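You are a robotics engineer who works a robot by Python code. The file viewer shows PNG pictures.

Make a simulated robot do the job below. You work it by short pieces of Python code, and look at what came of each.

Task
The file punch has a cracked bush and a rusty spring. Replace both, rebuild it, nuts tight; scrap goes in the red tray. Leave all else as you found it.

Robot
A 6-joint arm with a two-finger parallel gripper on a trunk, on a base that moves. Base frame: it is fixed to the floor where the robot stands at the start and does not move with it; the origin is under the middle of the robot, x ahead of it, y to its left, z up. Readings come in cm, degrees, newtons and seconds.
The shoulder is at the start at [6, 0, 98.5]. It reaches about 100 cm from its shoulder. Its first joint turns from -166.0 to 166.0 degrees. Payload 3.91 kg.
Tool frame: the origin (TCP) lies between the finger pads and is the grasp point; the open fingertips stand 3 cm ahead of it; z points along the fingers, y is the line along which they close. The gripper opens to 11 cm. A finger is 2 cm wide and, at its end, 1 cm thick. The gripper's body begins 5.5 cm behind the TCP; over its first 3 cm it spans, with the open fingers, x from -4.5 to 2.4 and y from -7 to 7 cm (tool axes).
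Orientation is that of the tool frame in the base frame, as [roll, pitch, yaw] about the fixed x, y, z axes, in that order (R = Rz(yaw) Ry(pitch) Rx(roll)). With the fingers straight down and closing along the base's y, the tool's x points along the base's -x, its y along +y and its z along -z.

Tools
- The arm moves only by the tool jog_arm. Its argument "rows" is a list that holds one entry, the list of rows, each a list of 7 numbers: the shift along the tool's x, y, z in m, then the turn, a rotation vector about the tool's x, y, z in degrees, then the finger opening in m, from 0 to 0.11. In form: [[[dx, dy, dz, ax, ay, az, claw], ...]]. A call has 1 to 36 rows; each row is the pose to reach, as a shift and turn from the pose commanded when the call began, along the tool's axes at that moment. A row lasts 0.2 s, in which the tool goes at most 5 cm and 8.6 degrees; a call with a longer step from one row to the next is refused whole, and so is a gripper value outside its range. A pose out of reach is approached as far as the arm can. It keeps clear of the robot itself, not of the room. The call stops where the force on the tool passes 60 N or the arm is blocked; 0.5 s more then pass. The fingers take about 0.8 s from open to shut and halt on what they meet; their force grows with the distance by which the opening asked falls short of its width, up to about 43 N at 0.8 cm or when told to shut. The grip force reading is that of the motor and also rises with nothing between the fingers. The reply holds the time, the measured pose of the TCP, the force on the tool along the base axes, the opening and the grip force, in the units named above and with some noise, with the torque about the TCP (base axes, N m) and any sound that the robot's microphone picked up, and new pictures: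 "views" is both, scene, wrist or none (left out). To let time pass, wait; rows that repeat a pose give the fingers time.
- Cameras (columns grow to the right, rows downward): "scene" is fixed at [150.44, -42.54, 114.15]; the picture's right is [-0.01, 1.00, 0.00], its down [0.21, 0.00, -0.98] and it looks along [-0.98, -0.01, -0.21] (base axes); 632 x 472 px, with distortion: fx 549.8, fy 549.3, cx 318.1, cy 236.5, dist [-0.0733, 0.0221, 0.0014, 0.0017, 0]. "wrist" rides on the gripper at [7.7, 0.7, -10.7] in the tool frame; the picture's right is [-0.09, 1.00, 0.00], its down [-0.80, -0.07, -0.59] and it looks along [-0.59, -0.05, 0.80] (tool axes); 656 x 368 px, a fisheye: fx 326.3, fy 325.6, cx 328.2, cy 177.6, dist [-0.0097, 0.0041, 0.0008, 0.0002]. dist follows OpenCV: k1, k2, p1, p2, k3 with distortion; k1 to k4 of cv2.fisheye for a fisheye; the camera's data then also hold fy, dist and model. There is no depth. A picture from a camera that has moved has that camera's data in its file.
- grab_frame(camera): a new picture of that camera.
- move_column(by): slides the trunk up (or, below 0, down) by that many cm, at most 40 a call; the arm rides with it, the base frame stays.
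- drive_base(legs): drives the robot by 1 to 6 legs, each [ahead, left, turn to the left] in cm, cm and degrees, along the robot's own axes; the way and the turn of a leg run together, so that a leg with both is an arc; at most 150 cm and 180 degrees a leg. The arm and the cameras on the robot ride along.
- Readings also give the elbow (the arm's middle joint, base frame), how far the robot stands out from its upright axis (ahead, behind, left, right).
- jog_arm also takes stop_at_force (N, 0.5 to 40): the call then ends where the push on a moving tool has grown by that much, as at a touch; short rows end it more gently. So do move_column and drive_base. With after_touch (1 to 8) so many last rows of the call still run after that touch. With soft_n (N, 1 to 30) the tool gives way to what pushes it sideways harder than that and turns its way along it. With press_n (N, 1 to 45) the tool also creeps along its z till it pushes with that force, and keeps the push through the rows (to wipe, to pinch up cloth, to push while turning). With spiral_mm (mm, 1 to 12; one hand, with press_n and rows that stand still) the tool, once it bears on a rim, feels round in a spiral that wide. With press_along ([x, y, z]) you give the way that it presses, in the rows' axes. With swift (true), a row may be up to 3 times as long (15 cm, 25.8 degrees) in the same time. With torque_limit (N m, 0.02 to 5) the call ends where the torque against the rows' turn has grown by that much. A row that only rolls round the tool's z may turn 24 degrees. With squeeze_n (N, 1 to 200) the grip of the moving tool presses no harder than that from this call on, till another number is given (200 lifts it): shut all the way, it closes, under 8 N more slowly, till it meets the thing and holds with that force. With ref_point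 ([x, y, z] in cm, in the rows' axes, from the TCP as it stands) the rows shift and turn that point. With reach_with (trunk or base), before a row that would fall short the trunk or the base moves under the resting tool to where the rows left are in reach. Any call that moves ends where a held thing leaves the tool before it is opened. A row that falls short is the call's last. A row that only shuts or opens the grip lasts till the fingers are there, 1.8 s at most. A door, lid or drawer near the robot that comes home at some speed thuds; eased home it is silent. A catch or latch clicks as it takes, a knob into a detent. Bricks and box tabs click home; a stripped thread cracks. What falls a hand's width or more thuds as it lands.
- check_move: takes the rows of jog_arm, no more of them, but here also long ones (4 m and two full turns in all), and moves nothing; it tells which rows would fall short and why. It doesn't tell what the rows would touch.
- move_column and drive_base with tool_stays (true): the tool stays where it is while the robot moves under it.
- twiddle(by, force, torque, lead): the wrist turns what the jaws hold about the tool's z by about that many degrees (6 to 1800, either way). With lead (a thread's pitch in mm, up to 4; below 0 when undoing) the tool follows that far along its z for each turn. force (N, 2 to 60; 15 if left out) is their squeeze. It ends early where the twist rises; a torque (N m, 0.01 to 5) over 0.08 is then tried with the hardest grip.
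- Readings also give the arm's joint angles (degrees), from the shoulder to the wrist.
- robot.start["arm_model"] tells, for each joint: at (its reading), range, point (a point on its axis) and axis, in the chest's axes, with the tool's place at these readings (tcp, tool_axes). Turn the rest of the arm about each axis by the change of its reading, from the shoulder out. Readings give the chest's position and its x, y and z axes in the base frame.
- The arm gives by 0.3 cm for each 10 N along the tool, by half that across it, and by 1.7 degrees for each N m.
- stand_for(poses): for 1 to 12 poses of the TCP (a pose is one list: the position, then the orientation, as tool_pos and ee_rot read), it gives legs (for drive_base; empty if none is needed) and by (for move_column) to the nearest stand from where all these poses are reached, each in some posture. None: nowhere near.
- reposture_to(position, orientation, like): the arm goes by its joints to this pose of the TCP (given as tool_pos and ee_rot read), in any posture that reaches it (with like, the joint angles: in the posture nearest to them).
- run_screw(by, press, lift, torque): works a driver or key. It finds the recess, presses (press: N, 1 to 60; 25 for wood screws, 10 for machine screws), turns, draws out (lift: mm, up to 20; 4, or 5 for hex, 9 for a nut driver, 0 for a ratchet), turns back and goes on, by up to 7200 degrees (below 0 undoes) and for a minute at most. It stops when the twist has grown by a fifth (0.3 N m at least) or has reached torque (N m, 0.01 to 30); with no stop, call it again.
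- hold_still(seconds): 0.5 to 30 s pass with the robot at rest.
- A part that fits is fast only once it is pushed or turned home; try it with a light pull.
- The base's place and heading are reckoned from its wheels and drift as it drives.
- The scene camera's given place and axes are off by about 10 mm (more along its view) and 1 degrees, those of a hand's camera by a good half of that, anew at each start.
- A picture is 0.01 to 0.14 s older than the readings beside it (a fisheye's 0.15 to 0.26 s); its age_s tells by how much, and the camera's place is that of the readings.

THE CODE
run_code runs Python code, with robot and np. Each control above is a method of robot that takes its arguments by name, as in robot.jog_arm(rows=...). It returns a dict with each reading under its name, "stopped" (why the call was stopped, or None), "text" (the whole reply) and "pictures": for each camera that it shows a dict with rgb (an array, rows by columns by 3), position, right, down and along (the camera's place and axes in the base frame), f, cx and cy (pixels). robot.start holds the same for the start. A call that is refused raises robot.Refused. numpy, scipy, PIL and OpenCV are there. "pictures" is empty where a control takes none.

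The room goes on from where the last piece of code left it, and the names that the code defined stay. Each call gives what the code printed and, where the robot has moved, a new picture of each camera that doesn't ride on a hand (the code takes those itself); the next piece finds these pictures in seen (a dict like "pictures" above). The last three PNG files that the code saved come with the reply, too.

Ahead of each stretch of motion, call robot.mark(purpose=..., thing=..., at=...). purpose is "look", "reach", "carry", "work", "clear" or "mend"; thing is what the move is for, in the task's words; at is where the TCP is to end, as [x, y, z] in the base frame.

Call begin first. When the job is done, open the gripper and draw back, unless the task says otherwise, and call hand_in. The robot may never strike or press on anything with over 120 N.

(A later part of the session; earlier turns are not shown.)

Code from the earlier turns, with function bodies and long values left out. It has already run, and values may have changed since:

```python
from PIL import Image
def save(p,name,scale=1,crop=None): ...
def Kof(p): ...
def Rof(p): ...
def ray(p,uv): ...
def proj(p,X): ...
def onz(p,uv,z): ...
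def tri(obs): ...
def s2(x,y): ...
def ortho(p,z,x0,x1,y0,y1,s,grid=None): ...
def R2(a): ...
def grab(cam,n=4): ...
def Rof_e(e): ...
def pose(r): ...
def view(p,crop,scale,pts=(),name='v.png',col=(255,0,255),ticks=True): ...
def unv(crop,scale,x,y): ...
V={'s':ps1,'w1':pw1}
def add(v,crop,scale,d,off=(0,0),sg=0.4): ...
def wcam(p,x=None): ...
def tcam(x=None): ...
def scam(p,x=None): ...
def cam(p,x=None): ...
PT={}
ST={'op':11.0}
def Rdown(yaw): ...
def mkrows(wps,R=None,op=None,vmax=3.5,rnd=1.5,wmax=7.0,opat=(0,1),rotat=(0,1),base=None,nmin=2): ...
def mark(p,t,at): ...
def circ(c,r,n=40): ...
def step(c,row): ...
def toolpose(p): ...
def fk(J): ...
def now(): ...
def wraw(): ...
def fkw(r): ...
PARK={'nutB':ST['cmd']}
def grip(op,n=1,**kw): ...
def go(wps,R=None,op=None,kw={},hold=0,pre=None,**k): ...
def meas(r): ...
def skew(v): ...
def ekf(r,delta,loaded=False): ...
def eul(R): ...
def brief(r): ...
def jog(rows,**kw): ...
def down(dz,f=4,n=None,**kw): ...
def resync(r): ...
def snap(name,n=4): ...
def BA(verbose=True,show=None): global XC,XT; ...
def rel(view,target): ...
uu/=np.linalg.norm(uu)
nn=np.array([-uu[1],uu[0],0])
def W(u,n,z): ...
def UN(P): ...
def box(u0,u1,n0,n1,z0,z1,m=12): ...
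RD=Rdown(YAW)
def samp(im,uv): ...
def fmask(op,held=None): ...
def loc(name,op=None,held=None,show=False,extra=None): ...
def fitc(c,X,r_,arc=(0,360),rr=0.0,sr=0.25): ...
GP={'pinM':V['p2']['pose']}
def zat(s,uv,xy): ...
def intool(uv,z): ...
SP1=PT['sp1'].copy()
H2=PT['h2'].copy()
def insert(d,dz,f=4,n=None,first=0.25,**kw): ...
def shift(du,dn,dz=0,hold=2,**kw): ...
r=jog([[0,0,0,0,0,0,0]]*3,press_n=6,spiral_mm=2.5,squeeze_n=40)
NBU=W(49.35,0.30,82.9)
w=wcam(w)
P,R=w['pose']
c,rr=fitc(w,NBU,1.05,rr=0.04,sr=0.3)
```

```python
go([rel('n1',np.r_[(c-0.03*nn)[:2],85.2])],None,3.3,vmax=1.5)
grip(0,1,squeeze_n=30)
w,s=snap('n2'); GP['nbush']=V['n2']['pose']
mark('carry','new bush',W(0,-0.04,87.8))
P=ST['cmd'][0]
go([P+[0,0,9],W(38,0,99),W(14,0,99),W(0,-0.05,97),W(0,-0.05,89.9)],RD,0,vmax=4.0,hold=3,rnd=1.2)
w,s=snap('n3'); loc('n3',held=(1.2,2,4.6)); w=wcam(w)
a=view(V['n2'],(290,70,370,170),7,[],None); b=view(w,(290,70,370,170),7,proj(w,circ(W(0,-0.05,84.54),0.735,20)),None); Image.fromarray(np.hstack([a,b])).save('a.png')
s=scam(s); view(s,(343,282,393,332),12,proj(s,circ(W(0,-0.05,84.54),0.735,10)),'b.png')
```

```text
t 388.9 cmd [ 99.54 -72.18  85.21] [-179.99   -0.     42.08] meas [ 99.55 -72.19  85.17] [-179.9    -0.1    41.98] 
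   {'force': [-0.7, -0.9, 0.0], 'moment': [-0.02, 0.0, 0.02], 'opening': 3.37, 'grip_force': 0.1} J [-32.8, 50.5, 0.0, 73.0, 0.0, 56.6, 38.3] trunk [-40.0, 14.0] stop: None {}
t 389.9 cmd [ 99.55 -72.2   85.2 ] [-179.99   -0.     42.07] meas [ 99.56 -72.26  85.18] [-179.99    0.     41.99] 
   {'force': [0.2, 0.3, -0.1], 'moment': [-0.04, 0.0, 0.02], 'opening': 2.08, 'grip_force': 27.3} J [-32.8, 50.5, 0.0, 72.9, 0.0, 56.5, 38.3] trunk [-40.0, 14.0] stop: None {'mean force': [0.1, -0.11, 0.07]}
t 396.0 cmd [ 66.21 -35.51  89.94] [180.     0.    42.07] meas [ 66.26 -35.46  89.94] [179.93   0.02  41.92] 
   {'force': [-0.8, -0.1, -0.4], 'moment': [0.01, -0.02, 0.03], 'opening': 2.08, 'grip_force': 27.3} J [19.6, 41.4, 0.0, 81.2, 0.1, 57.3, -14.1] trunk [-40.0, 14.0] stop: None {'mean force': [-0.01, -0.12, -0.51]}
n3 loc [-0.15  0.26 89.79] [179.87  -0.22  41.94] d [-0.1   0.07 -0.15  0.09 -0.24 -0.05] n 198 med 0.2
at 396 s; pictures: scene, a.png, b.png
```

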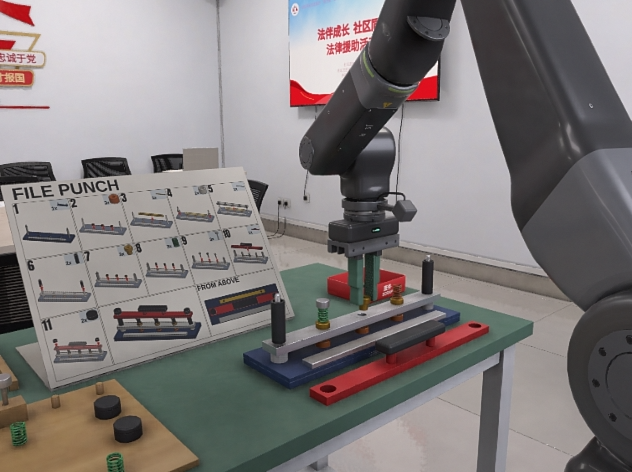

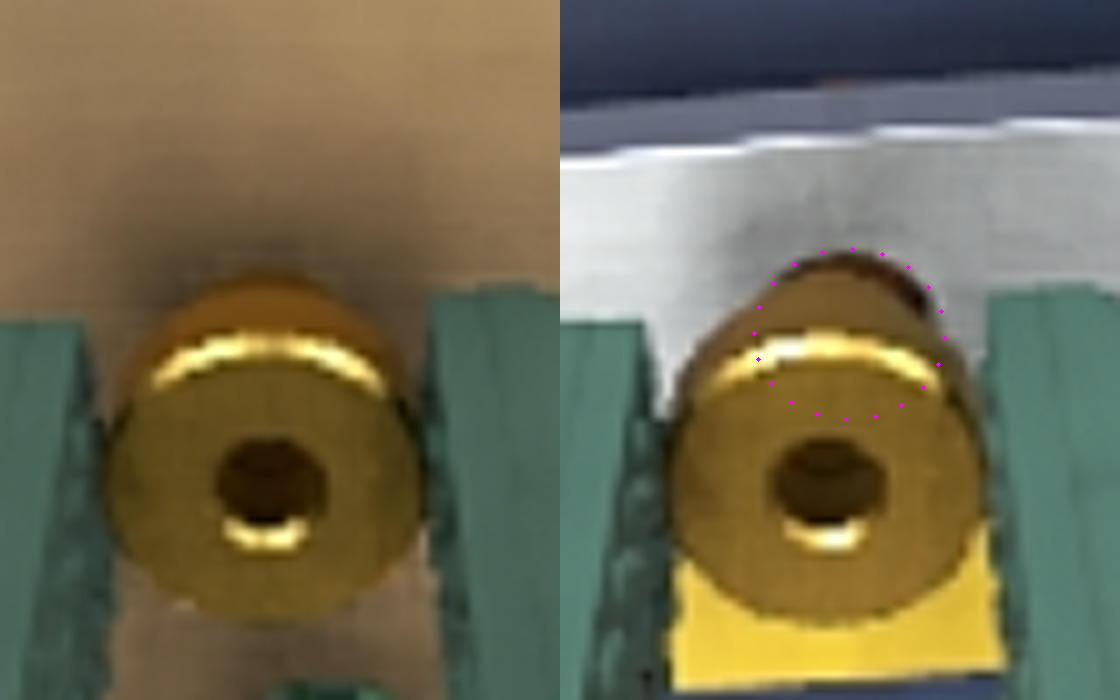

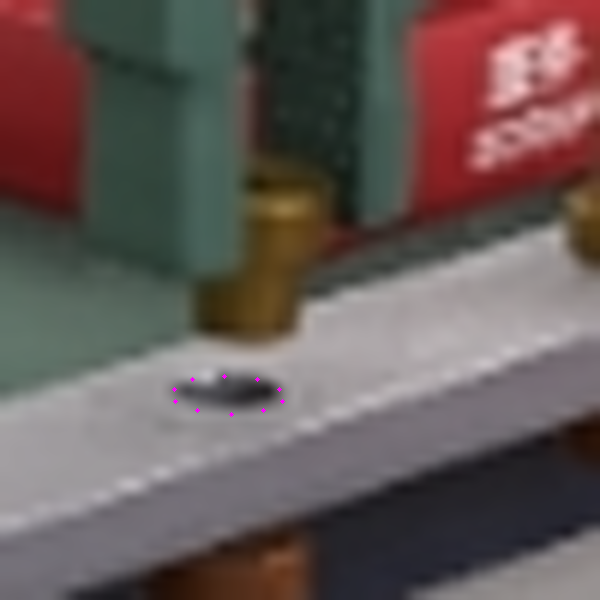

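```python
P,R=V['n3']['pose']; w=wcam(V['n3'])
c,rr=fitc(w,P+R@[0,0,2.3],1.05,arc=(120,240),sr=0.2); nb_=R.T@(c-P); print('new bush in tool',nb_,intool(unv((290,70),7,269,493),2.3))
P,R=V['b3']['pose']; w=wcam(V['b3']); c,rr=fitc(w,P+R@[0,0,2.45],1.05,arc=(120,240),sr=0.2); print('old bush in tool',R.T@(c-P))
def err(view_,part,target):
    P,R=V[view_]['pose']; e=np.array(target)-(P+R@np.array(part)); print('err u,n,z',(e@uu).round(2),(e@nn).round(2),e[2].round(2)); return e
HM=W(-0.0,-0.05,84.54); BUSH=np.r_[nb_[:2],4.42]
e=err('n3',BUSH,HM)
shift(e@uu,e@nn,-0.55,hold=3)
w,s=snap('n4'); loc('n4',held=(1.2,2,4.6)); e=err('n4',BUSH,HM)
s=scam(s); view(s,(343,292,383,332),12,proj(s,circ(HM,0.735,10)),'b.png')
```

```text
new bush in tool [-0.055   0.0001  2.2998] [-0.0539  0.0172  2.3   ]
old bush in tool [-0.06    0.0049  2.4499]
err u,n,z 0.14 -0.27 -0.83
t 396.9 cmd [ 66.12 -35.78  89.36] [179.99   0.    42.06] meas [ 66.14 -35.76  89.34] [179.94   0.01  41.93] 
   {'force': [-0.2, -0.5, -0.7], 'moment': [-0.01, 0.0, 0.01], 'opening': 2.08, 'grip_force': 27.5} J [19.4, 42.2, 0.0, 81.0, 0.1, 56.8, -13.9] trunk [-40.0, 14.0] stop: None {'mean force': [0.1, -0.31, -0.82]}
n4 loc [ 0.13 -0.05 89.26] [179.89  -0.17  41.94] d [-0.04 -0.06 -0.09  0.06 -0.18 -0.05] n 187 med 0.19
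err u,n,z -0.14 0.04 -0.3
at 397 s; pictures: scene, b.png
```

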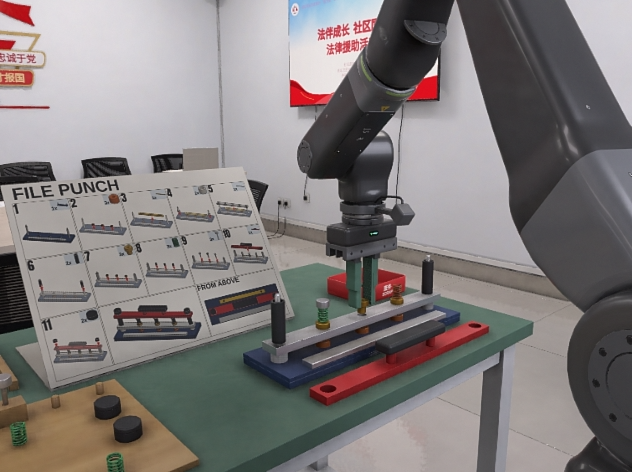

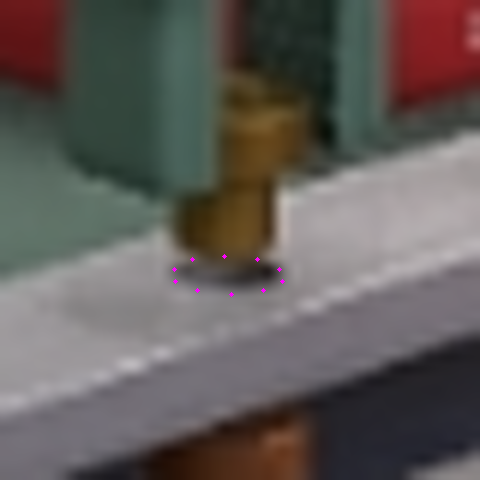

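```python
r=insert(-0.11*uu+0.02*nn,2.1,f=6,n=11,first=0.05)
w,s=snap('n5'); loc('n5',held=(1.2,2,4.6)); e=err('n5',BUSH,HM)
s=scam(s); view(s,(343,292,383,332),12,proj(s,circ(HM,0.735,10)),'b.png')
```

```text
t 399.9 cmd [ 66.08 -35.71  87.79] [180.     0.    42.05] meas [ 66.12 -35.77  87.77] [-179.91    0.04   41.95] 
   {'force': [-2.4, 0.7, -1.3], 'moment': [0.04, 0.15, 0.02], 'opening': 2.08, 'grip_force': 27.6} J [19.4, 43.5, 0.0, 81.7, -0.1, 54.7, -13.8] trunk [-40.0, 14.0] stop: stopped in row 12: the force on the tool changed by as much as was asked; the commanded pose now lies on the row's line, as far along as the tool got {}
n5 loc [ 0.09 -0.06 87.67] [179.95  -0.16  41.92] d [-0.05 -0.06 -0.11  0.05 -0.2  -0.08] n 199 med 0.19
err u,n,z -0.09 0.06 1.29
at 400 s; pictures: scene, b.png
```

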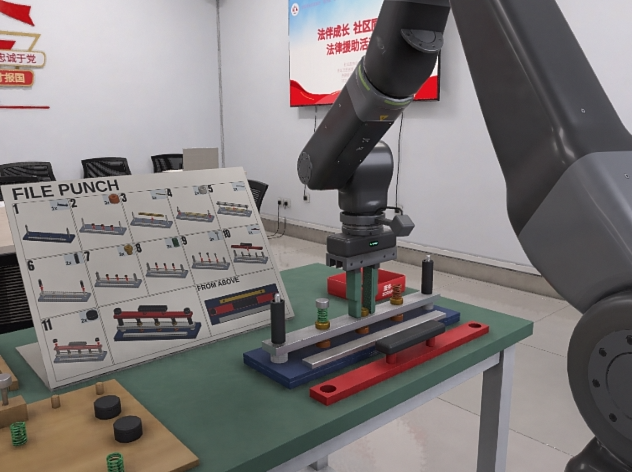

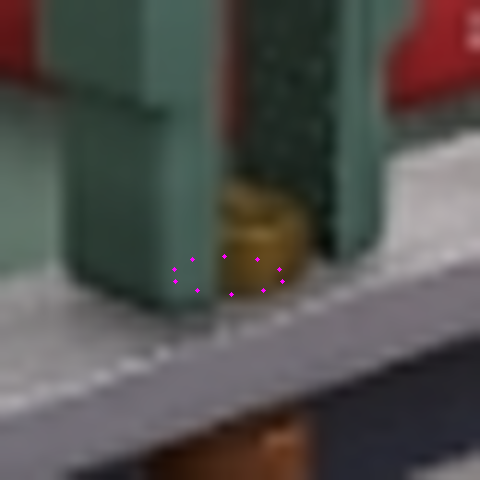

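```python
P=ST['cmd'][0]
mark('clear','new bush',P+[0,0,4])
grip(3.3)
mark('reach','rusty spring',W(-8.27,0,89.3))
go([P+[0,0,5.5],W(-8.27,-0.04,93.5),W(-8.27,-0.04,92.0)],RD,3.0,vmax=2.6,hold=3,rnd=0.9,opat=(0.3,0.7))
w,s=snap('u1'); loc('u1'); w=wcam(w)
c,rr=fitc(w,W(-8.27,-0.04,87.7),0.75,arc=(80,280),rr=0.03,sr=0.3); print(UN(c),rr)
cm_,rr2=fitc(w,W(0,-0.04,85.45),1.05,arc=(60,200),sr=0.2); print('new bush',UN(cm_))
view(w,(290,60,500,160),6,list(proj(w,circ(c,rr,20)))+list(proj(w,circ(cm_,1.05,20))),'a.png')
view(s,(305,278,415,338),10,[],'b.png')
```

```text
t 400.6 cmd [ 66.12 -35.76  87.78] [-180.      0.01   42.05] meas [ 66.22 -35.89  87.77] [-179.94    0.04   41.97] 
   {'force': [0.3, 0.2, 0.5], 'moment': [0.02, 0.0, 0.01], 'opening': 3.32, 'grip_force': 0.1} J [19.2, 43.5, 0.0, 81.7, -0.1, 54.7, -13.6] trunk [-40.0, 14.0] stop: None {'mean force': [-0.8, 0.74, -0.15]}
t 403.1 cmd [ 60.43 -29.58  91.93] [179.99  -0.    42.08] meas [ 60.37 -29.57  91.83] [179.97  -0.03  41.96] 
   {'force': [-0.2, -0.1, 0.3], 'moment': [0.01, -0.02, 0.02], 'opening': 2.99, 'grip_force': 0.1} J [27.8, 43.9, 0.0, 72.6, 0.0, 63.5, -22.3] trunk [-40.0, 14.0] stop: None {'mean force': [0.18, -0.19, 0.11]}
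u1 loc [-8.34 -0.13 91.77] [179.91  -0.17  41.98] d [-0.05 -0.02 -0.12  0.05 -0.16 -0.04] n 184 med 0.2
[-8.235  0.02  87.7  ] 0.765
new bush [ 0.08  -0.045 85.45 ]
at 403 s; pictures: scene, a.png, b.png
```

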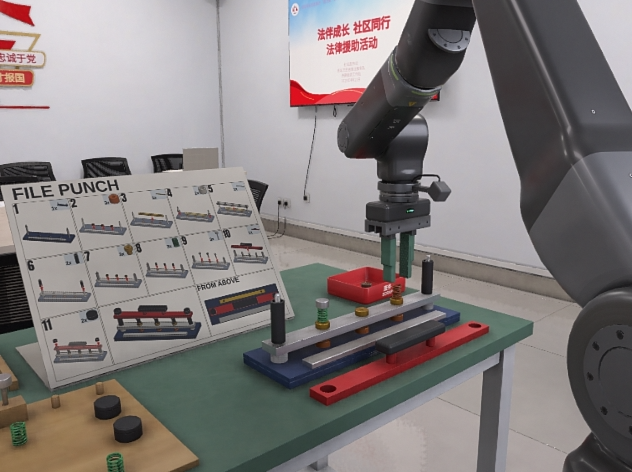

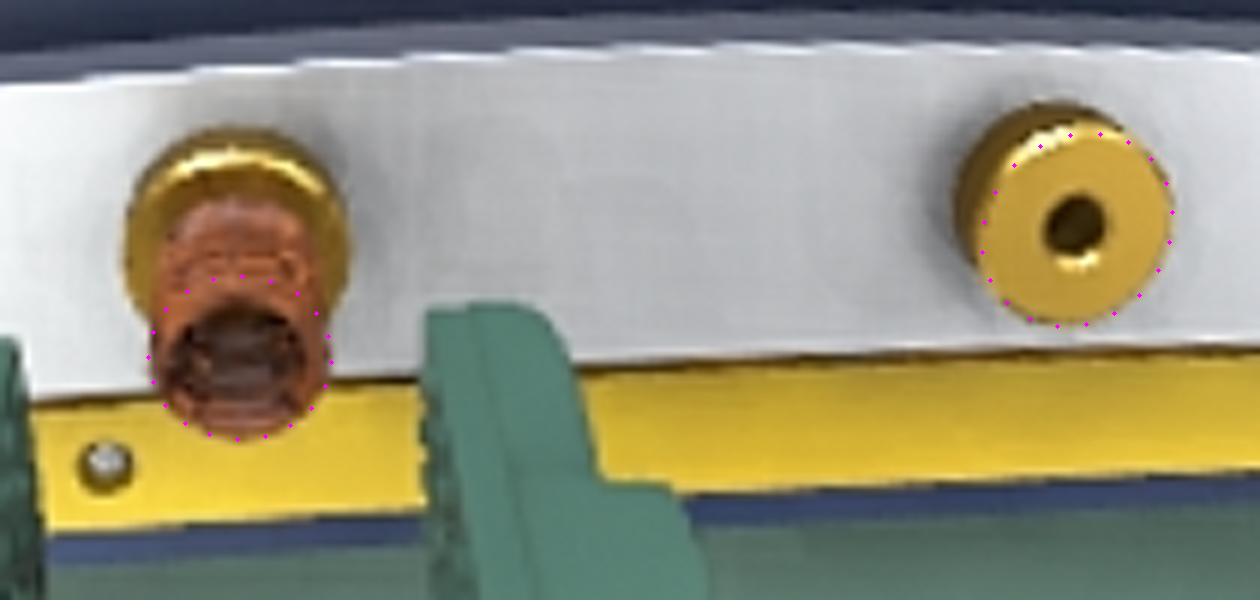

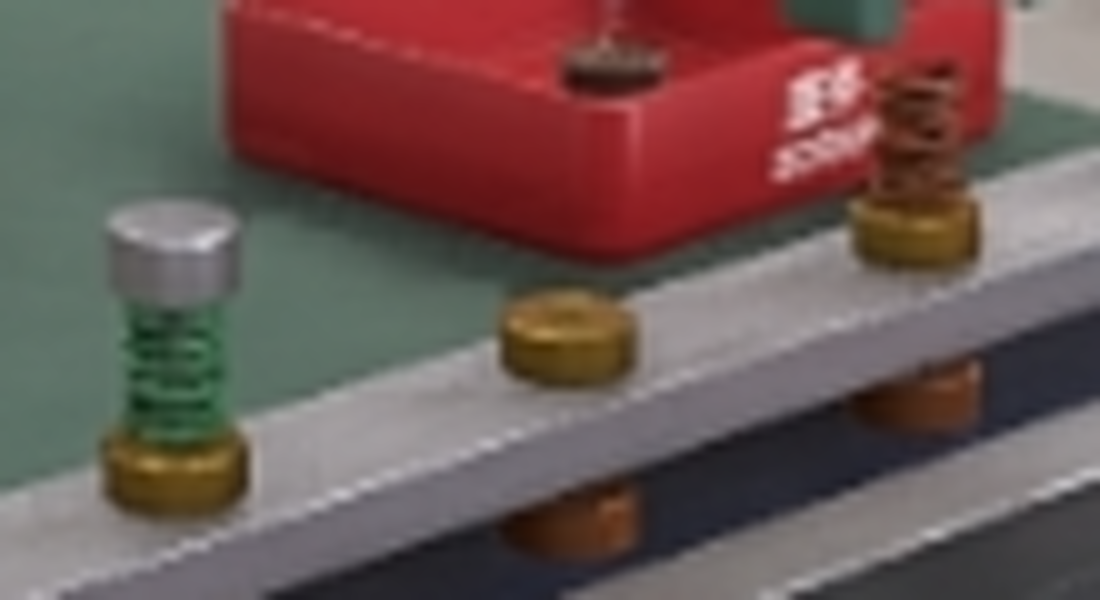

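```python
go([rel('u1',W(-8.25,-0.03,89.1))],None,2.8,vmax=1.6)
grip(0,1,squeeze_n=8)
P=ST['cmd'][0]; T=W(-22.6,-15.7,84.7)
mark('carry','rusty spring',T)
rows=mkrows([P+[0,0,3],W(-11,-6,92.5),W(-20.5,-14,90.5),T+[0,0,3.5],T],RD,0,vmax=2.8,rnd=1.0)
ck=robot.check_move(rows=[rows])['text']; print(ck)
if ck.startswith('every'):
    jog(rows+[rows[-1]])
    w,s=snap('u2'); save(w,'a.png',1.5)
```

```text
t 404.3 cmd [ 60.59 -29.58  89.25] [180.    -0.01  42.08] meas [ 60.64 -29.55  89.21] [-179.93   -0.06   42.01] 
   {'force': [0.0, -0.2, 0.6], 'moment': [0.04, -0.02, -0.02], 'opening': 2.9, 'grip_force': 0.1} J [27.7, 45.8, 0.0, 74.3, -0.1, 59.8, -22.2] trunk [-40.0, 14.0] stop: None {}
t 406.1 cmd [ 60.6  -29.55  89.24] [180.    -0.01  42.07] meas [ 60.65 -29.46  89.2 ] [-179.96   -0.04   42.02] 
   {'force': [-0.2, -0.1, -0.6], 'moment': [0.01, 0.01, 0.02], 'opening': 1.56, 'grip_force': 7.2} J [27.8, 45.8, 0.0, 74.3, -0.1, 59.9, -22.3] trunk [-40.0, 14.0] stop: None {'mean force': [0.08, -0.03, -0.28]}
every row is in reach
t 409.5 cmd [ 39.29 -29.45  84.75] [-179.99   -0.     42.09] meas [ 39.34 -29.46  84.79] [-179.94   -0.05   42.  ] 
   {'force': [0.0, -0.4, -0.5], 'moment': [0.01, -0.02, 0.02], 'opening': 1.56, 'grip_force': 7.0} J [33.2, 78.8, 0.0, 13.6, -0.1, 87.5, -27.7] trunk [-40.0, 14.0] stop: None {}
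at 410 s; pictures: scene, a.png
```

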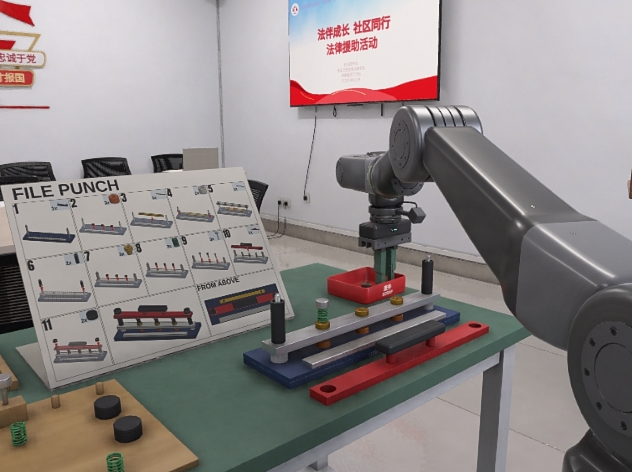

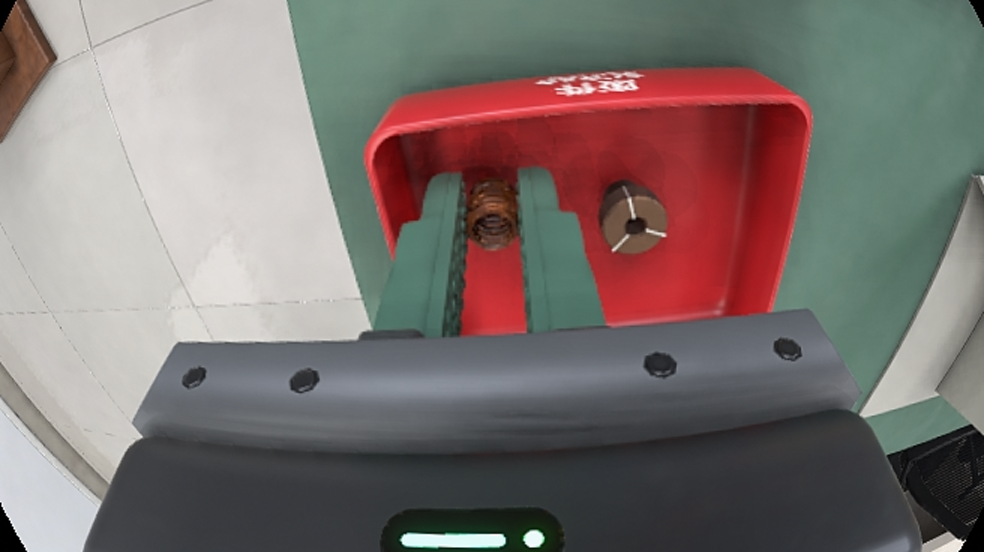

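```python
P=ST['cmd'][0]
mark('clear','rusty spring',P+[0,0,5])
grip(2.4)
mark('reach','green spring',np.r_[SP1[:2],84.8])
go([P+[0,0,5],W(-16,-9,96.5),W(10,-3.5,98.5),W(42,-3.3,96),np.r_[SP1[:2],92],np.r_[SP1[:2],87.6]],RD,3.0,vmax=4.6,hold=0,opat=(0.15,0.5),rnd=1.3)
jog([[0,0,0,0,0,0,0.03]]*2)
w,s=snap('v1'); w=wcam(w); P,R=w['pose']
c,rr=fitc(w,np.r_[SP1[:2],83.0],0.75,arc=(80,280),rr=0.03,sr=0.4); print(UN(c),rr,R.T@(c-P))
view(w,(290,70,370,150),6,proj(w,circ(c,rr,20)),'a.png'); view(s,(315,255,415,315),8,[],'b.png')
```

```text
t 410.3 cmd [ 39.25 -29.46  84.74] [-179.99   -0.     42.08] meas [ 39.17 -29.48  84.74] [-179.98   -0.01   42.01] 
   {'force': [-0.2, -0.2, 0.2], 'moment': [0.01, -0.04, 0.01], 'opening': 2.34, 'grip_force': 0.0} J [33.2, 79.0, 0.0, 13.1, 0.0, 87.8, -27.7] trunk [-40.0, 14.0] stop: None {'mean force': [0.21, 0.17, 0.07]}
t 416.2 cmd [ 96.69 -75.01  87.61] [179.99   0.    42.07] meas [ 96.67 -75.04  87.61] [179.85   0.07  41.93] 
   {'force': [-0.6, 0.5, -0.7], 'moment': [0.02, 0.0, -0.02], 'opening': 2.99, 'grip_force': 0.0} J [-30.6, 52.2, 0.0, 64.6, 0.1, 63.0, 36.1] trunk [-40.0, 14.0] stop: None {}
t 417.3 cmd [ 96.61 -74.96  87.6 ] [179.98   0.01  42.06] meas [ 96.51 -74.91  87.58] [179.85   0.14  41.83] 
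   {'force': [0.5, -0.7, -0.1], 'moment': [-0.04, 0.02, 0.02], 'opening': 2.99, 'grip_force': 0.1} J [-30.4, 52.1, 0.0, 64.8, 0.1, 62.8, 36.0] trunk [-40.0, 14.0] stop: None {'mean force': [-0.03, 0.1, -0.15]}
[49.646  -3.1538 83.    ] 0.775 [0.5053 0.0588 4.5887]
at 417 s; pictures: scene, a.png, b.png
```

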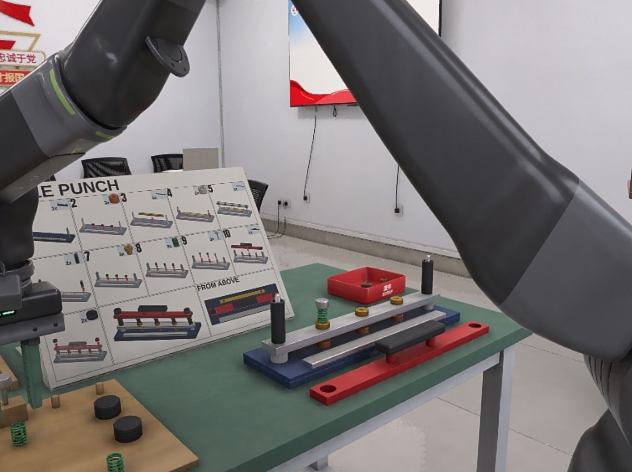

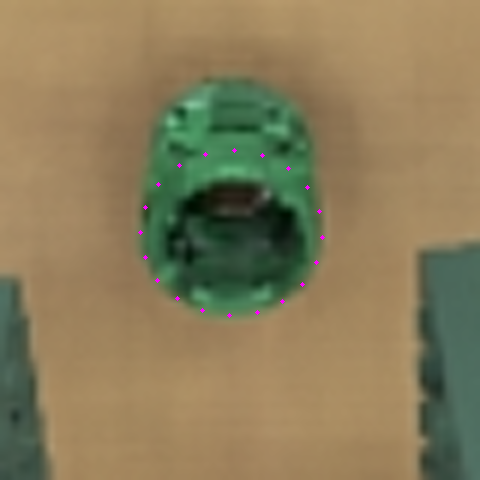

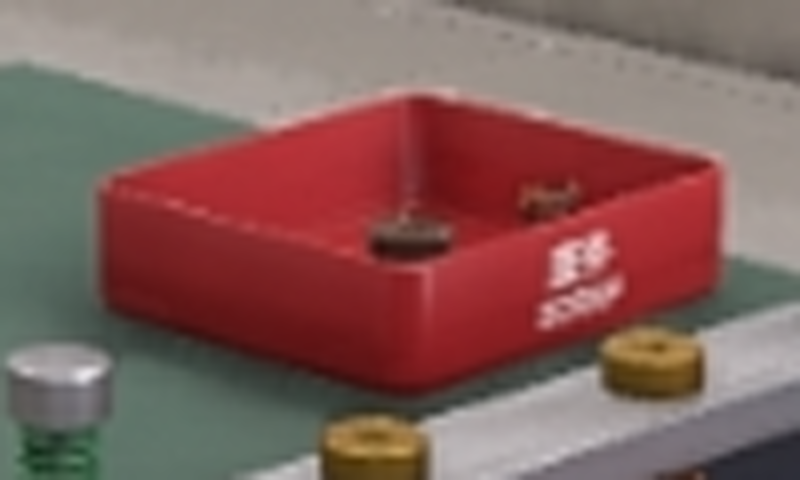

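```python
bt=intool(unv((290,70),6,232,77),P[2]-80.9)-[0.75,0,0]; print('bottom',bt)
sp=(bt+R.T@(c-P))/2
go([ST['cmd'][0]+R@np.r_[sp[:2],0]+[0,0,84.7-P[2]]],None,2.8,vmax=1.5)
grip(0,1,squeeze_n=8)
w,s=snap('v2'); GP['spr']=V['v2']['pose']
mark('carry','green spring',W(0,-0.04,89.4))
P=ST['cmd'][0]
go([P+[0,0,9],W(38,-2.5,98),W(14,-0.5,98.5),W(0,-0.05,96.5),W(0,-0.05,90.9)],RD,0,vmax=4.0,hold=3,rnd=1.2)
w,s=snap('v3'); loc('v3',held=(0.9,1.5,4.1)); w=wcam(w)
a=view(V['v2'],(295,75,365,175),8,[],None); b=view(w,(295,75,365,175),8,proj(w,circ(W(0.03,-0.05,85.47),0.38,20)),None); Image.fromarray(np.hstack([a,b])).save('a.png')
s=scam(s); view(s,(343,282,393,332),12,[],'b.png')
```

```text
bottom [0.4445 0.1108 6.6893]
t 418.7 cmd [ 97.01 -74.65  84.72] [179.99   0.01  42.05] meas [ 97.   -74.54  84.74] [-179.95   -0.03   41.88] 
   {'force': [-0.3, 0.6, 0.4], 'moment': [0.02, 0.03, -0.01], 'opening': 2.99, 'grip_force': 0.0} J [-30.8, 54.0, 0.0, 66.6, 0.0, 59.4, 36.4] trunk [-40.0, 14.0] stop: None {}
t 422.2 cmd [ 97.03 -74.64  84.75] [180.     0.    42.04] meas [ 97.07 -74.62  84.82] [-179.84   -0.1    41.94] 
   {'force': [-0.1, -0.2, -0.7], 'moment': [-0.05, 0.0, -0.03], 'opening': 1.53, 'grip_force': 8.1} J [-30.9, 54.0, 0.0, 66.4, -0.1, 59.7, 36.5] trunk [-40.0, 14.0] stop: None {'mean force': [0.06, 0.06, -0.03]}
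t 428.1 cmd [ 66.1  -35.56  90.91] [-180.     -0.     42.07] meas [ 66.12 -35.52  90.91] [-179.92   -0.09   41.95] 
   {'force': [0.6, -0.3, 0.1], 'moment': [0.0, 0.05, 0.02], 'opening': 1.54, 'grip_force': 8.3} J [19.6, 40.8, 0.0, 80.4, -0.1, 58.8, -14.0] trunk [-40.0, 14.0] stop: None {'mean force': [0.06, 0.31, -0.11]}
v3 loc [-0.18  0.04 90.8 ] [179.99  -0.22  41.9 ] d [-0.16  0.   -0.12  0.07 -0.17 -0.11] n 189 med 0.2
at 428 s; pictures: scene, a.png, b.png
```

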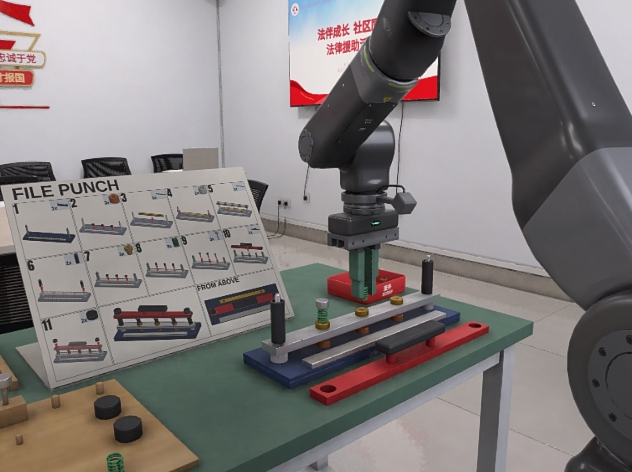

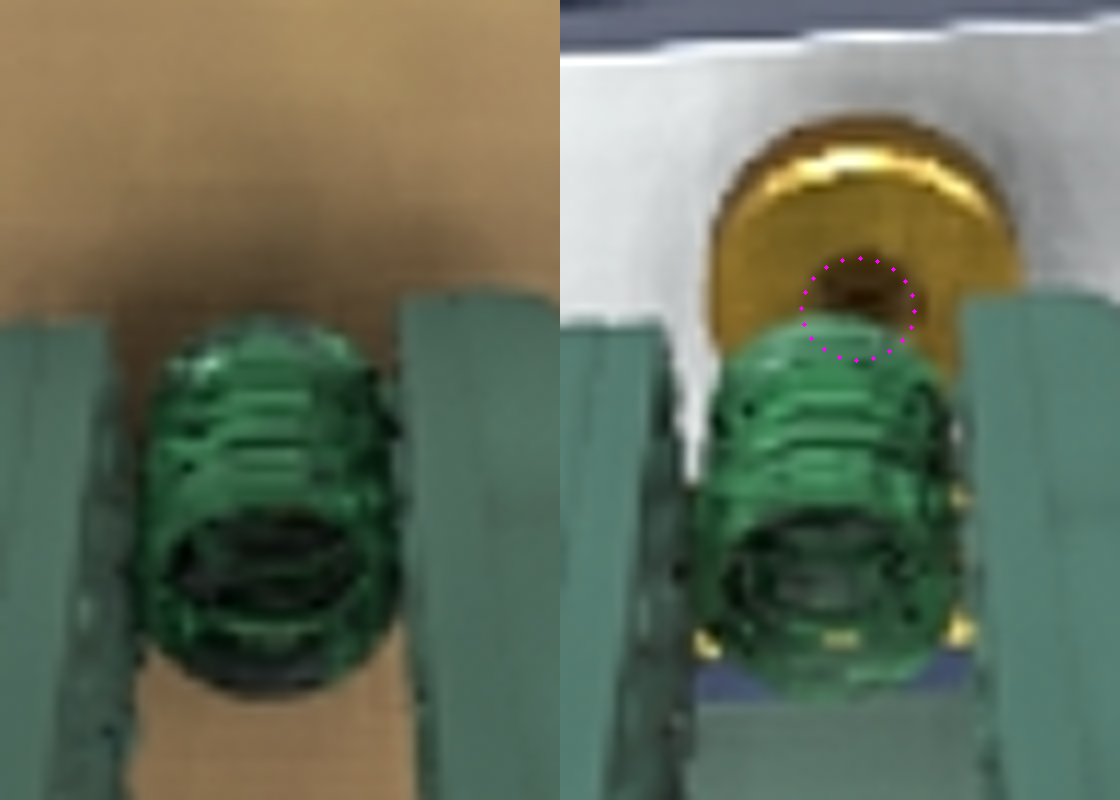

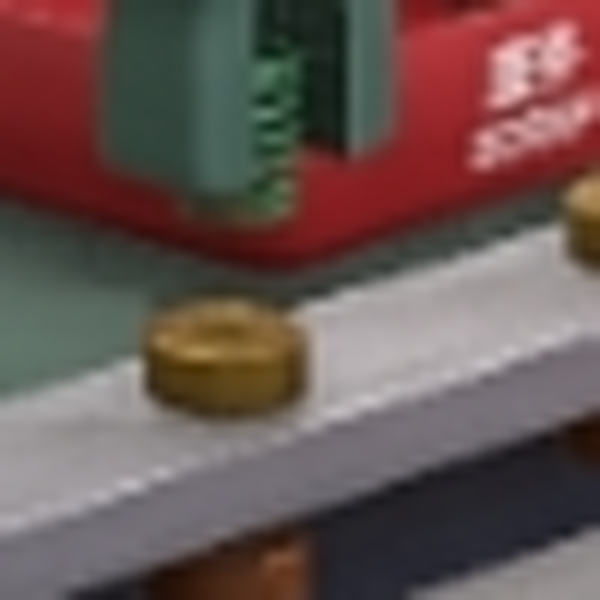

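```python
db=GP['spr'][0][2]-80.78
a=intool(unv((295,75),8,270,314),db-0.08)-[0.76,0,0]; b=intool(unv((295,75),8,268,697),db-2.3)+[0.76,0,0]; print(a,b)
SPR=np.r_[(a+b)[:2]/2,db]
w=wcam(V['v3']); cb,rr=fitc(w,W(0.03,-0.05,84.6),1.05,arc=(-80,80),sr=0.15); print(UN(cb))
BM=W(0.05,-0.04,85.47)
e=err('v3',SPR,BM)
shift(0.75*(e@uu),e@nn,-1.0,hold=3)
w,s=snap('v4'); loc('v4',held=(0.9,1.5,4.1)); e=err('v4',SPR,BM)
view(w,(295,75,365,175),6,[],'a.png')
```

```text
[-0.2431  0.0705  3.9251] [-0.096  -0.0395  1.7051]
[ 0.07   0.005 84.6  ]
err u,n,z 0.21 0.07 -1.32
t 429.0 cmd [ 66.25 -35.67  89.93] [-179.99   -0.01   42.07] meas [ 66.24 -35.72  89.96] [-179.92   -0.1    41.89] 
   {'force': [-0.4, -0.4, 0.0], 'moment': [0.02, 0.0, -0.02], 'opening': 1.54, 'grip_force': 9.1} J [19.4, 41.5, 0.0, 81.0, -0.1, 57.5, -13.7] trunk [-40.0, 14.0] stop: None {'mean force': [-0.12, -0.01, 0.09]}
v4 loc [ 0.15  0.08 89.86] [-179.98   -0.26   41.92] d [-0.04 -0.06 -0.09  0.12 -0.17 -0.05] n 198 med 0.2
err u,n,z -0.12 0.03 -0.38
at 429 s; pictures: scene, a.png
```

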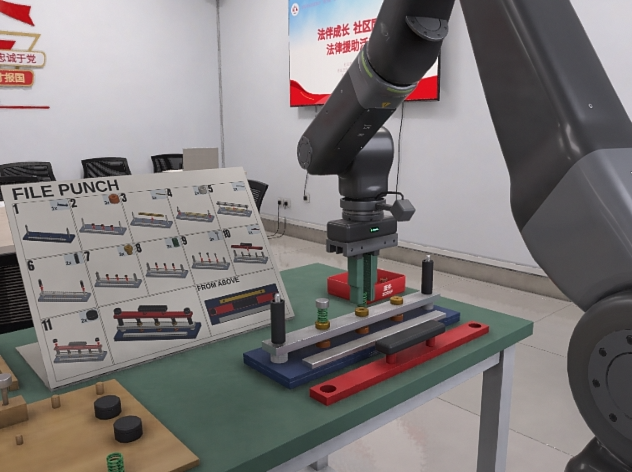

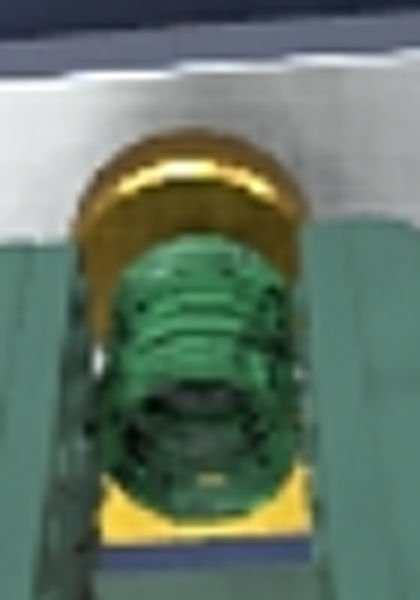

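```python
r=insert(-0.13*uu+0.02*nn,0.9,f=3,n=7,first=0.03)
w,s=snap('v5'); loc('v5',held=(0.9,1.5,4.1)); e=err('v5',SPR,BM)
a=view(w,(295,75,365,175),6,[],None); b=view(s,(343,282,393,332),12,[],None); Image.fromarray(np.hstack([a,b])).save('a.png')
```

```text
t 430.9 cmd [ 66.2  -35.56  89.44] [-179.99   -0.02   42.06] meas [ 66.24 -35.55  89.44] [-179.93   -0.14   41.9 ] 
   {'force': [-0.6, 0.5, 0.2], 'moment': [0.0, 0.0, -0.01], 'opening': 1.54, 'grip_force': 8.5} J [19.5, 42.0, 0.0, 81.2, -0.1, 56.9, -13.8] trunk [-40.0, 14.0] stop: stopped in row 7: the force on the tool changed by as much as was asked; the commanded pose now lies on the row's line, as far along as the tool got {}
v5 loc [ 0.03  0.13 89.36] [-179.96   -0.17   41.9 ] d [-0.06 -0.09 -0.08  0.07 -0.07 -0.08] n 195 med 0.2
err u,n,z 0.0 -0.01 0.12
at 431 s; pictures: scene, a.png
```

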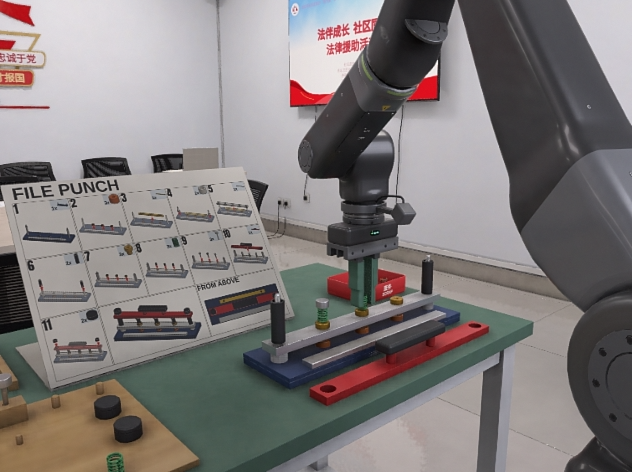

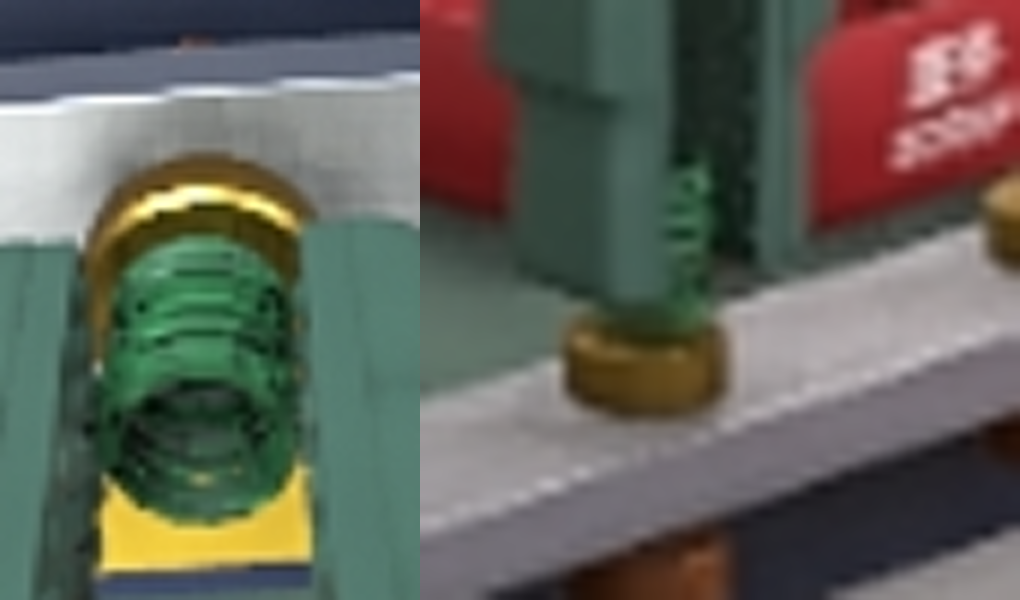

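```python
P=ST['cmd'][0]
mark('clear','green spring',P+[0,0,4])
grip(3.0)
H1=PT['h1'].copy()
mark('reach','middle punch pin',np.r_[H1[:2],88.6])
go([P+[0,0,8.5],W(14,-2.5,98.5),W(42,-8.5,97),np.r_[H1[:2],95],np.r_[H1[:2],91.0]],RD,3.2,vmax=3.8,hold=3,rnd=1.3,opat=(0.15,0.5))
w,s=snap('x1'); w=wcam(w); P,R=w['pose']
c,rr=fitc(w,np.r_[H1[:2],86.4],0.96,arc=(70,290),rr=0.03,sr=0.4); print(UN(c),rr,R.T@(c-P))
c3,_=fitc(w,PT['h3'],0.34,sr=0.3); print('h3 apparent',(c3-PT['h3'])@uu,(c3-PT['h3'])@nn)
view(w,(290,70,450,150),7,list(proj(w,circ(c,rr,20)))+[proj(w,H1)],'a.png'); view(s,(305,278,415,338),10,[],'b.png')
```

```text
t 431.4 cmd [ 66.2  -35.56  89.45] [-179.99   -0.03   42.05] meas [ 66.22 -35.57  89.47] [-179.98   -0.16   41.9 ] 
   {'force': [0.6, -0.5, -0.1], 'moment': [0.01, 0.01, 0.02], 'opening': 3.04, 'grip_force': 0.1} J [19.5, 42.0, 0.0, 81.1, -0.1, 57.0, -13.9] trunk [-40.0, 14.0] stop: None {'mean force': [-0.07, -0.05, 0.03]}
t 437.5 cmd [ 92.25 -78.73  90.99] [-180.      0.01   42.07] meas [ 92.23 -78.74  90.99] [-180.      0.16   41.83] 
   {'force': [0.0, -0.3, -0.6], 'moment': [0.0, 0.02, -0.01], 'opening': 3.25, 'grip_force': 0.0} J [-27.5, 55.8, 0.0, 51.1, -0.1, 72.9, 33.1] trunk [-40.0, 14.0] stop: None {'mean force': [-0.29, 0.0, -0.17]}
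[49.5665 -9.1605 86.4   ] 0.98 [0.2514 0.0663 4.5929]
h3 apparent 0.08500000000000447 0.21499999999999375
at 438 s; pictures: scene, a.png, b.png
```

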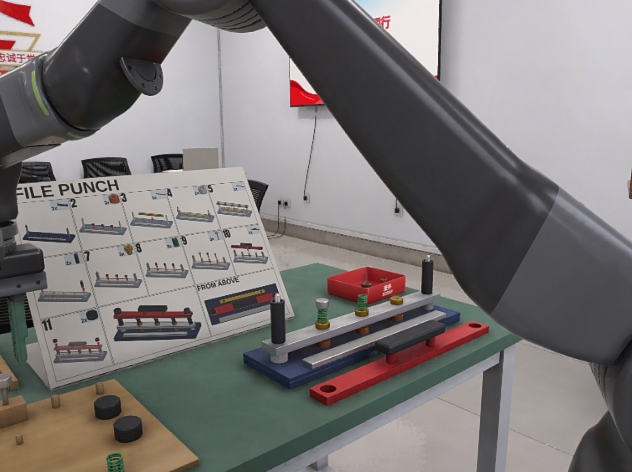

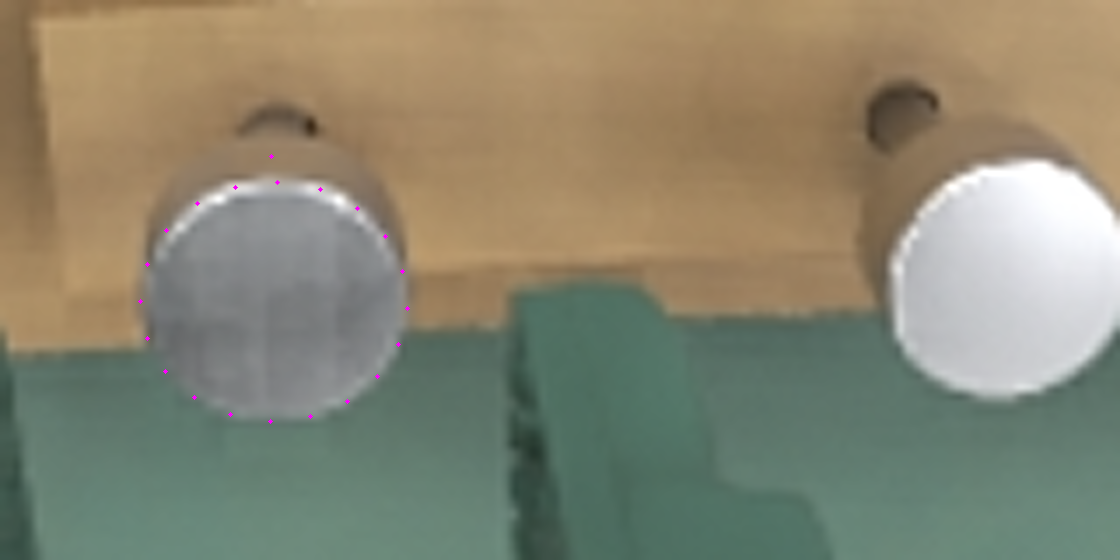

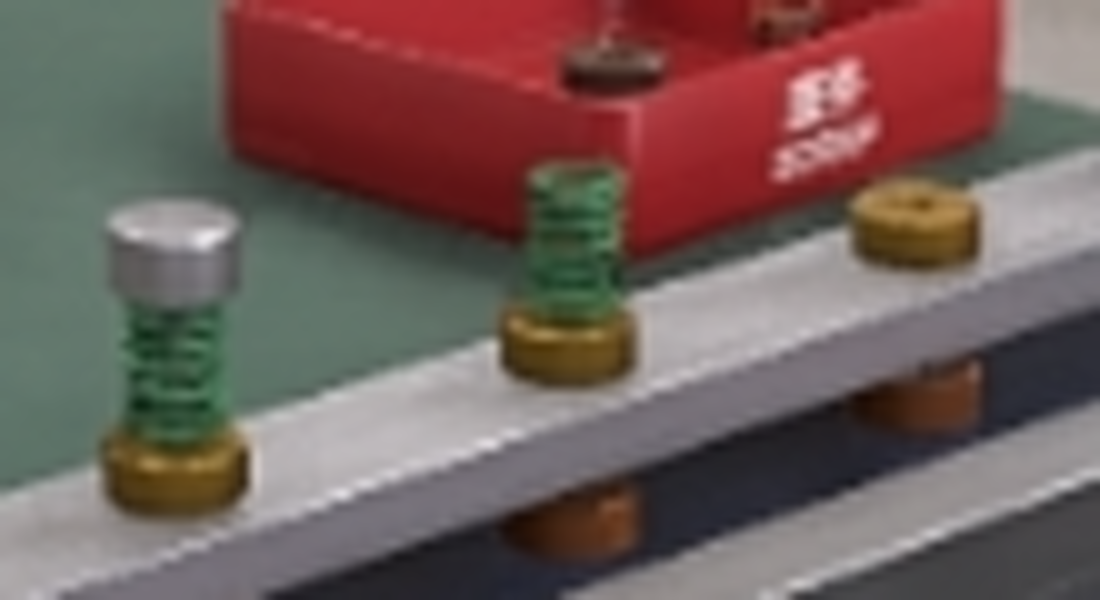

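```python
go([ST['cmd'][0]+0.08*uu+0.17*nn+[0,0,88.5-P[2]]],None,3.0,vmax=1.4)
grip(0,1,squeeze_n=18)
w,s=snap('x2'); GP['pin']=V['x2']['pose']
mark('carry','middle punch pin',W(0,-0.04,91.0))
P=ST['cmd'][0]
go([P+[0,0,9],W(40,-8,101),W(14,-2,101.5),W(0.05,-0.04,100),W(0.05,-0.04,96.3)],RD,0,vmax=3.6,hold=3,rnd=1.2)
w,s=snap('x3'); loc('x3',held=(1.1,2,7.8)); w=wcam(w)
view(w,(295,55,365,165),9,list(proj(w,circ(W(0.05,-0.04,87.75),0.76,20)))+list(proj(tcam(),circ([0,0,7.75],0.3,12))),'a.png')
s=scam(s); view(s,(343,252,393,332),11,[proj(s,W(0.05,-0.04,z)) for z in (85.47,87.8,88.5,93)],'b.png')
```

```text
t 438.7 cmd [ 92.39 -78.66  88.5 ] [-179.99    0.01   42.06] meas [ 92.36 -78.64  88.49] [-179.81    0.06   41.81] 
   {'force': [1.0, -0.1, 0.0], 'moment': [0.02, 0.0, 0.01], 'opening': 3.16, 'grip_force': 0.1} J [-27.6, 57.4, 0.0, 52.3, -0.2, 70.3, 33.3] trunk [-40.0, 14.0] stop: None {}
t 439.8 cmd [ 92.38 -78.66  88.49] [-179.98    0.02   42.05] meas [ 92.36 -78.65  88.47] [-179.82    0.09   41.85] 
   {'force': [-0.8, 0.4, 0.1], 'moment': [0.01, 0.0, 0.01], 'opening': 1.88, 'grip_force': 16.1} J [-27.6, 57.4, 0.0, 52.4, -0.2, 70.2, 33.3] trunk [-40.0, 14.0] stop: None {'mean force': [-0.16, -0.23, -0.06]}
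t 446.3 cmd [ 66.09 -35.67  96.32] [-179.99    0.01   42.07] meas [ 66.1  -35.65  96.32] [-179.87    0.12   41.84] 
   {'force': [0.3, -0.9, -1.1], 'moment': [-0.01, 0.0, -0.01], 'opening': 1.88, 'grip_force': 16.1} J [19.5, 36.6, 0.0, 77.3, -0.1, 65.9, -13.8] trunk [-40.0, 14.0] stop: None {'mean force': [-0.06, -0.1, -0.29]}
x3 loc [ 0.   -0.04 96.24] [-179.92   -0.1    41.84] d [-0.09 -0.06 -0.08  0.11 -0.11 -0.11] n 178 med 0.2
at 446 s; pictures: scene, a.png, b.png
```

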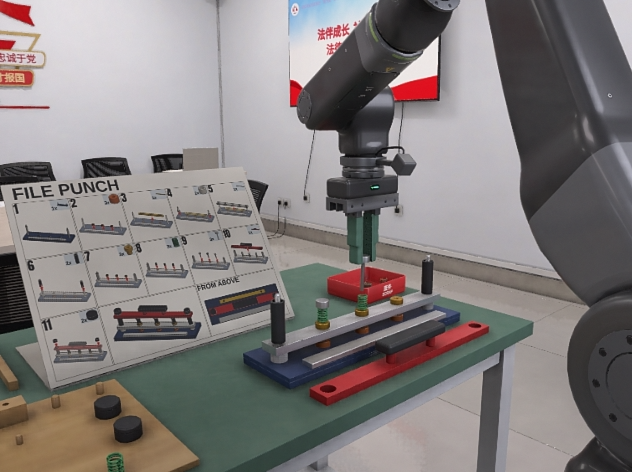

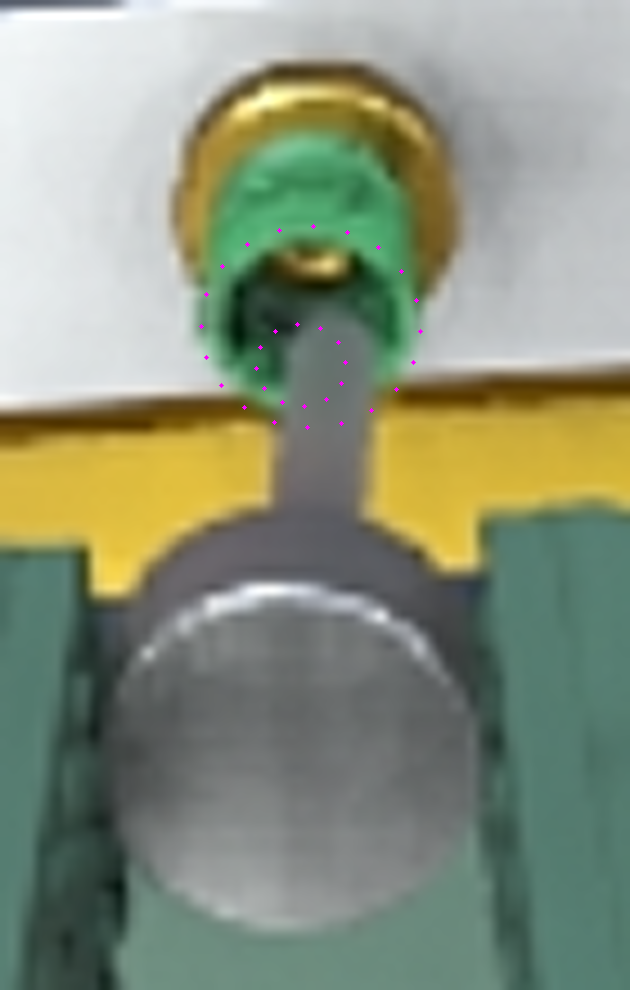

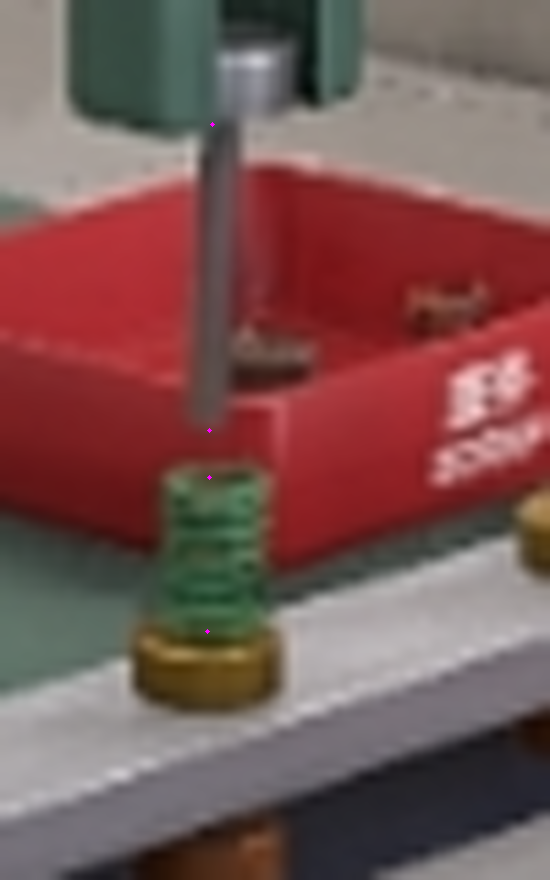

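```python
P,R=V['x3']['pose']; w=wcam(V['x3']); dt=GP['pin'][0][2]-80.8
c,rr=fitc(w,P+R@[0.1,0,dt-5.55],0.95,arc=(80,280),rr=0.03,sr=0.2); hd=R.T@(c-P); print('head',hd,rr,intool(unv((295,55),9,293,755),dt-5.55))
tp=intool(unv((295,55),9,332,305),dt-0.05)-[0.27,0,0]; print('tip',tp)
print('shank at 5.4',intool(unv((295,55),9,317,500),5.0))
s=scam(V['sx3'])
for uv in ((220,150),(213,290),(206,415)):
    z,dx=zat(s,unv((343,252),11,*uv),W(0.05,-0.04,0)); print(round(z,2),'y off',round(-dx*0.155,3))
for k in (tp,hd): q=P+R@k; print(UN(q),(q-W(0.05,-0.04,0))[1])
c,rr=fitc(w,W(0.03,-0.0,87.7),0.76,arc=(60,120),sr=0.2); cb,rr=fitc(w,W(0.03,-0.05,84.6),1.05,arc=(-80,80),sr=0.15); print('bush',UN(cb))
# the first carry, for comparison
P_,R_=V['p4']['pose']; c,rr=fitc(wcam(V['p4']),P_+R_@[0.1,0,2.3],0.95,arc=(80,280),rr=0.03,sr=0.2); print('p4 head',R_.T@(c-P_),rr)
```

```text
head [ 0.02   -0.0097  2.1269] 0.9349999999999999 [ 0.128  -0.0084  2.127 ]
tip [0.1954 0.2424 7.627 ]
shank at 5.4 [0.2281 0.1226 5.    ]
92.62 y off 0.112
90.57 y off 0.033
88.72 y off -0.048
[ 0.2342  0.1697 88.6091] 0.0039118175685572965
[-0.0114 -0.0139 94.1093] 0.06306320573401791
bush [ 0.08  0.01 84.6 ]
p4 head [0.065 0.065 2.3  ] 1.01
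at 446 s; pictures: none, as the robot has not moved
```

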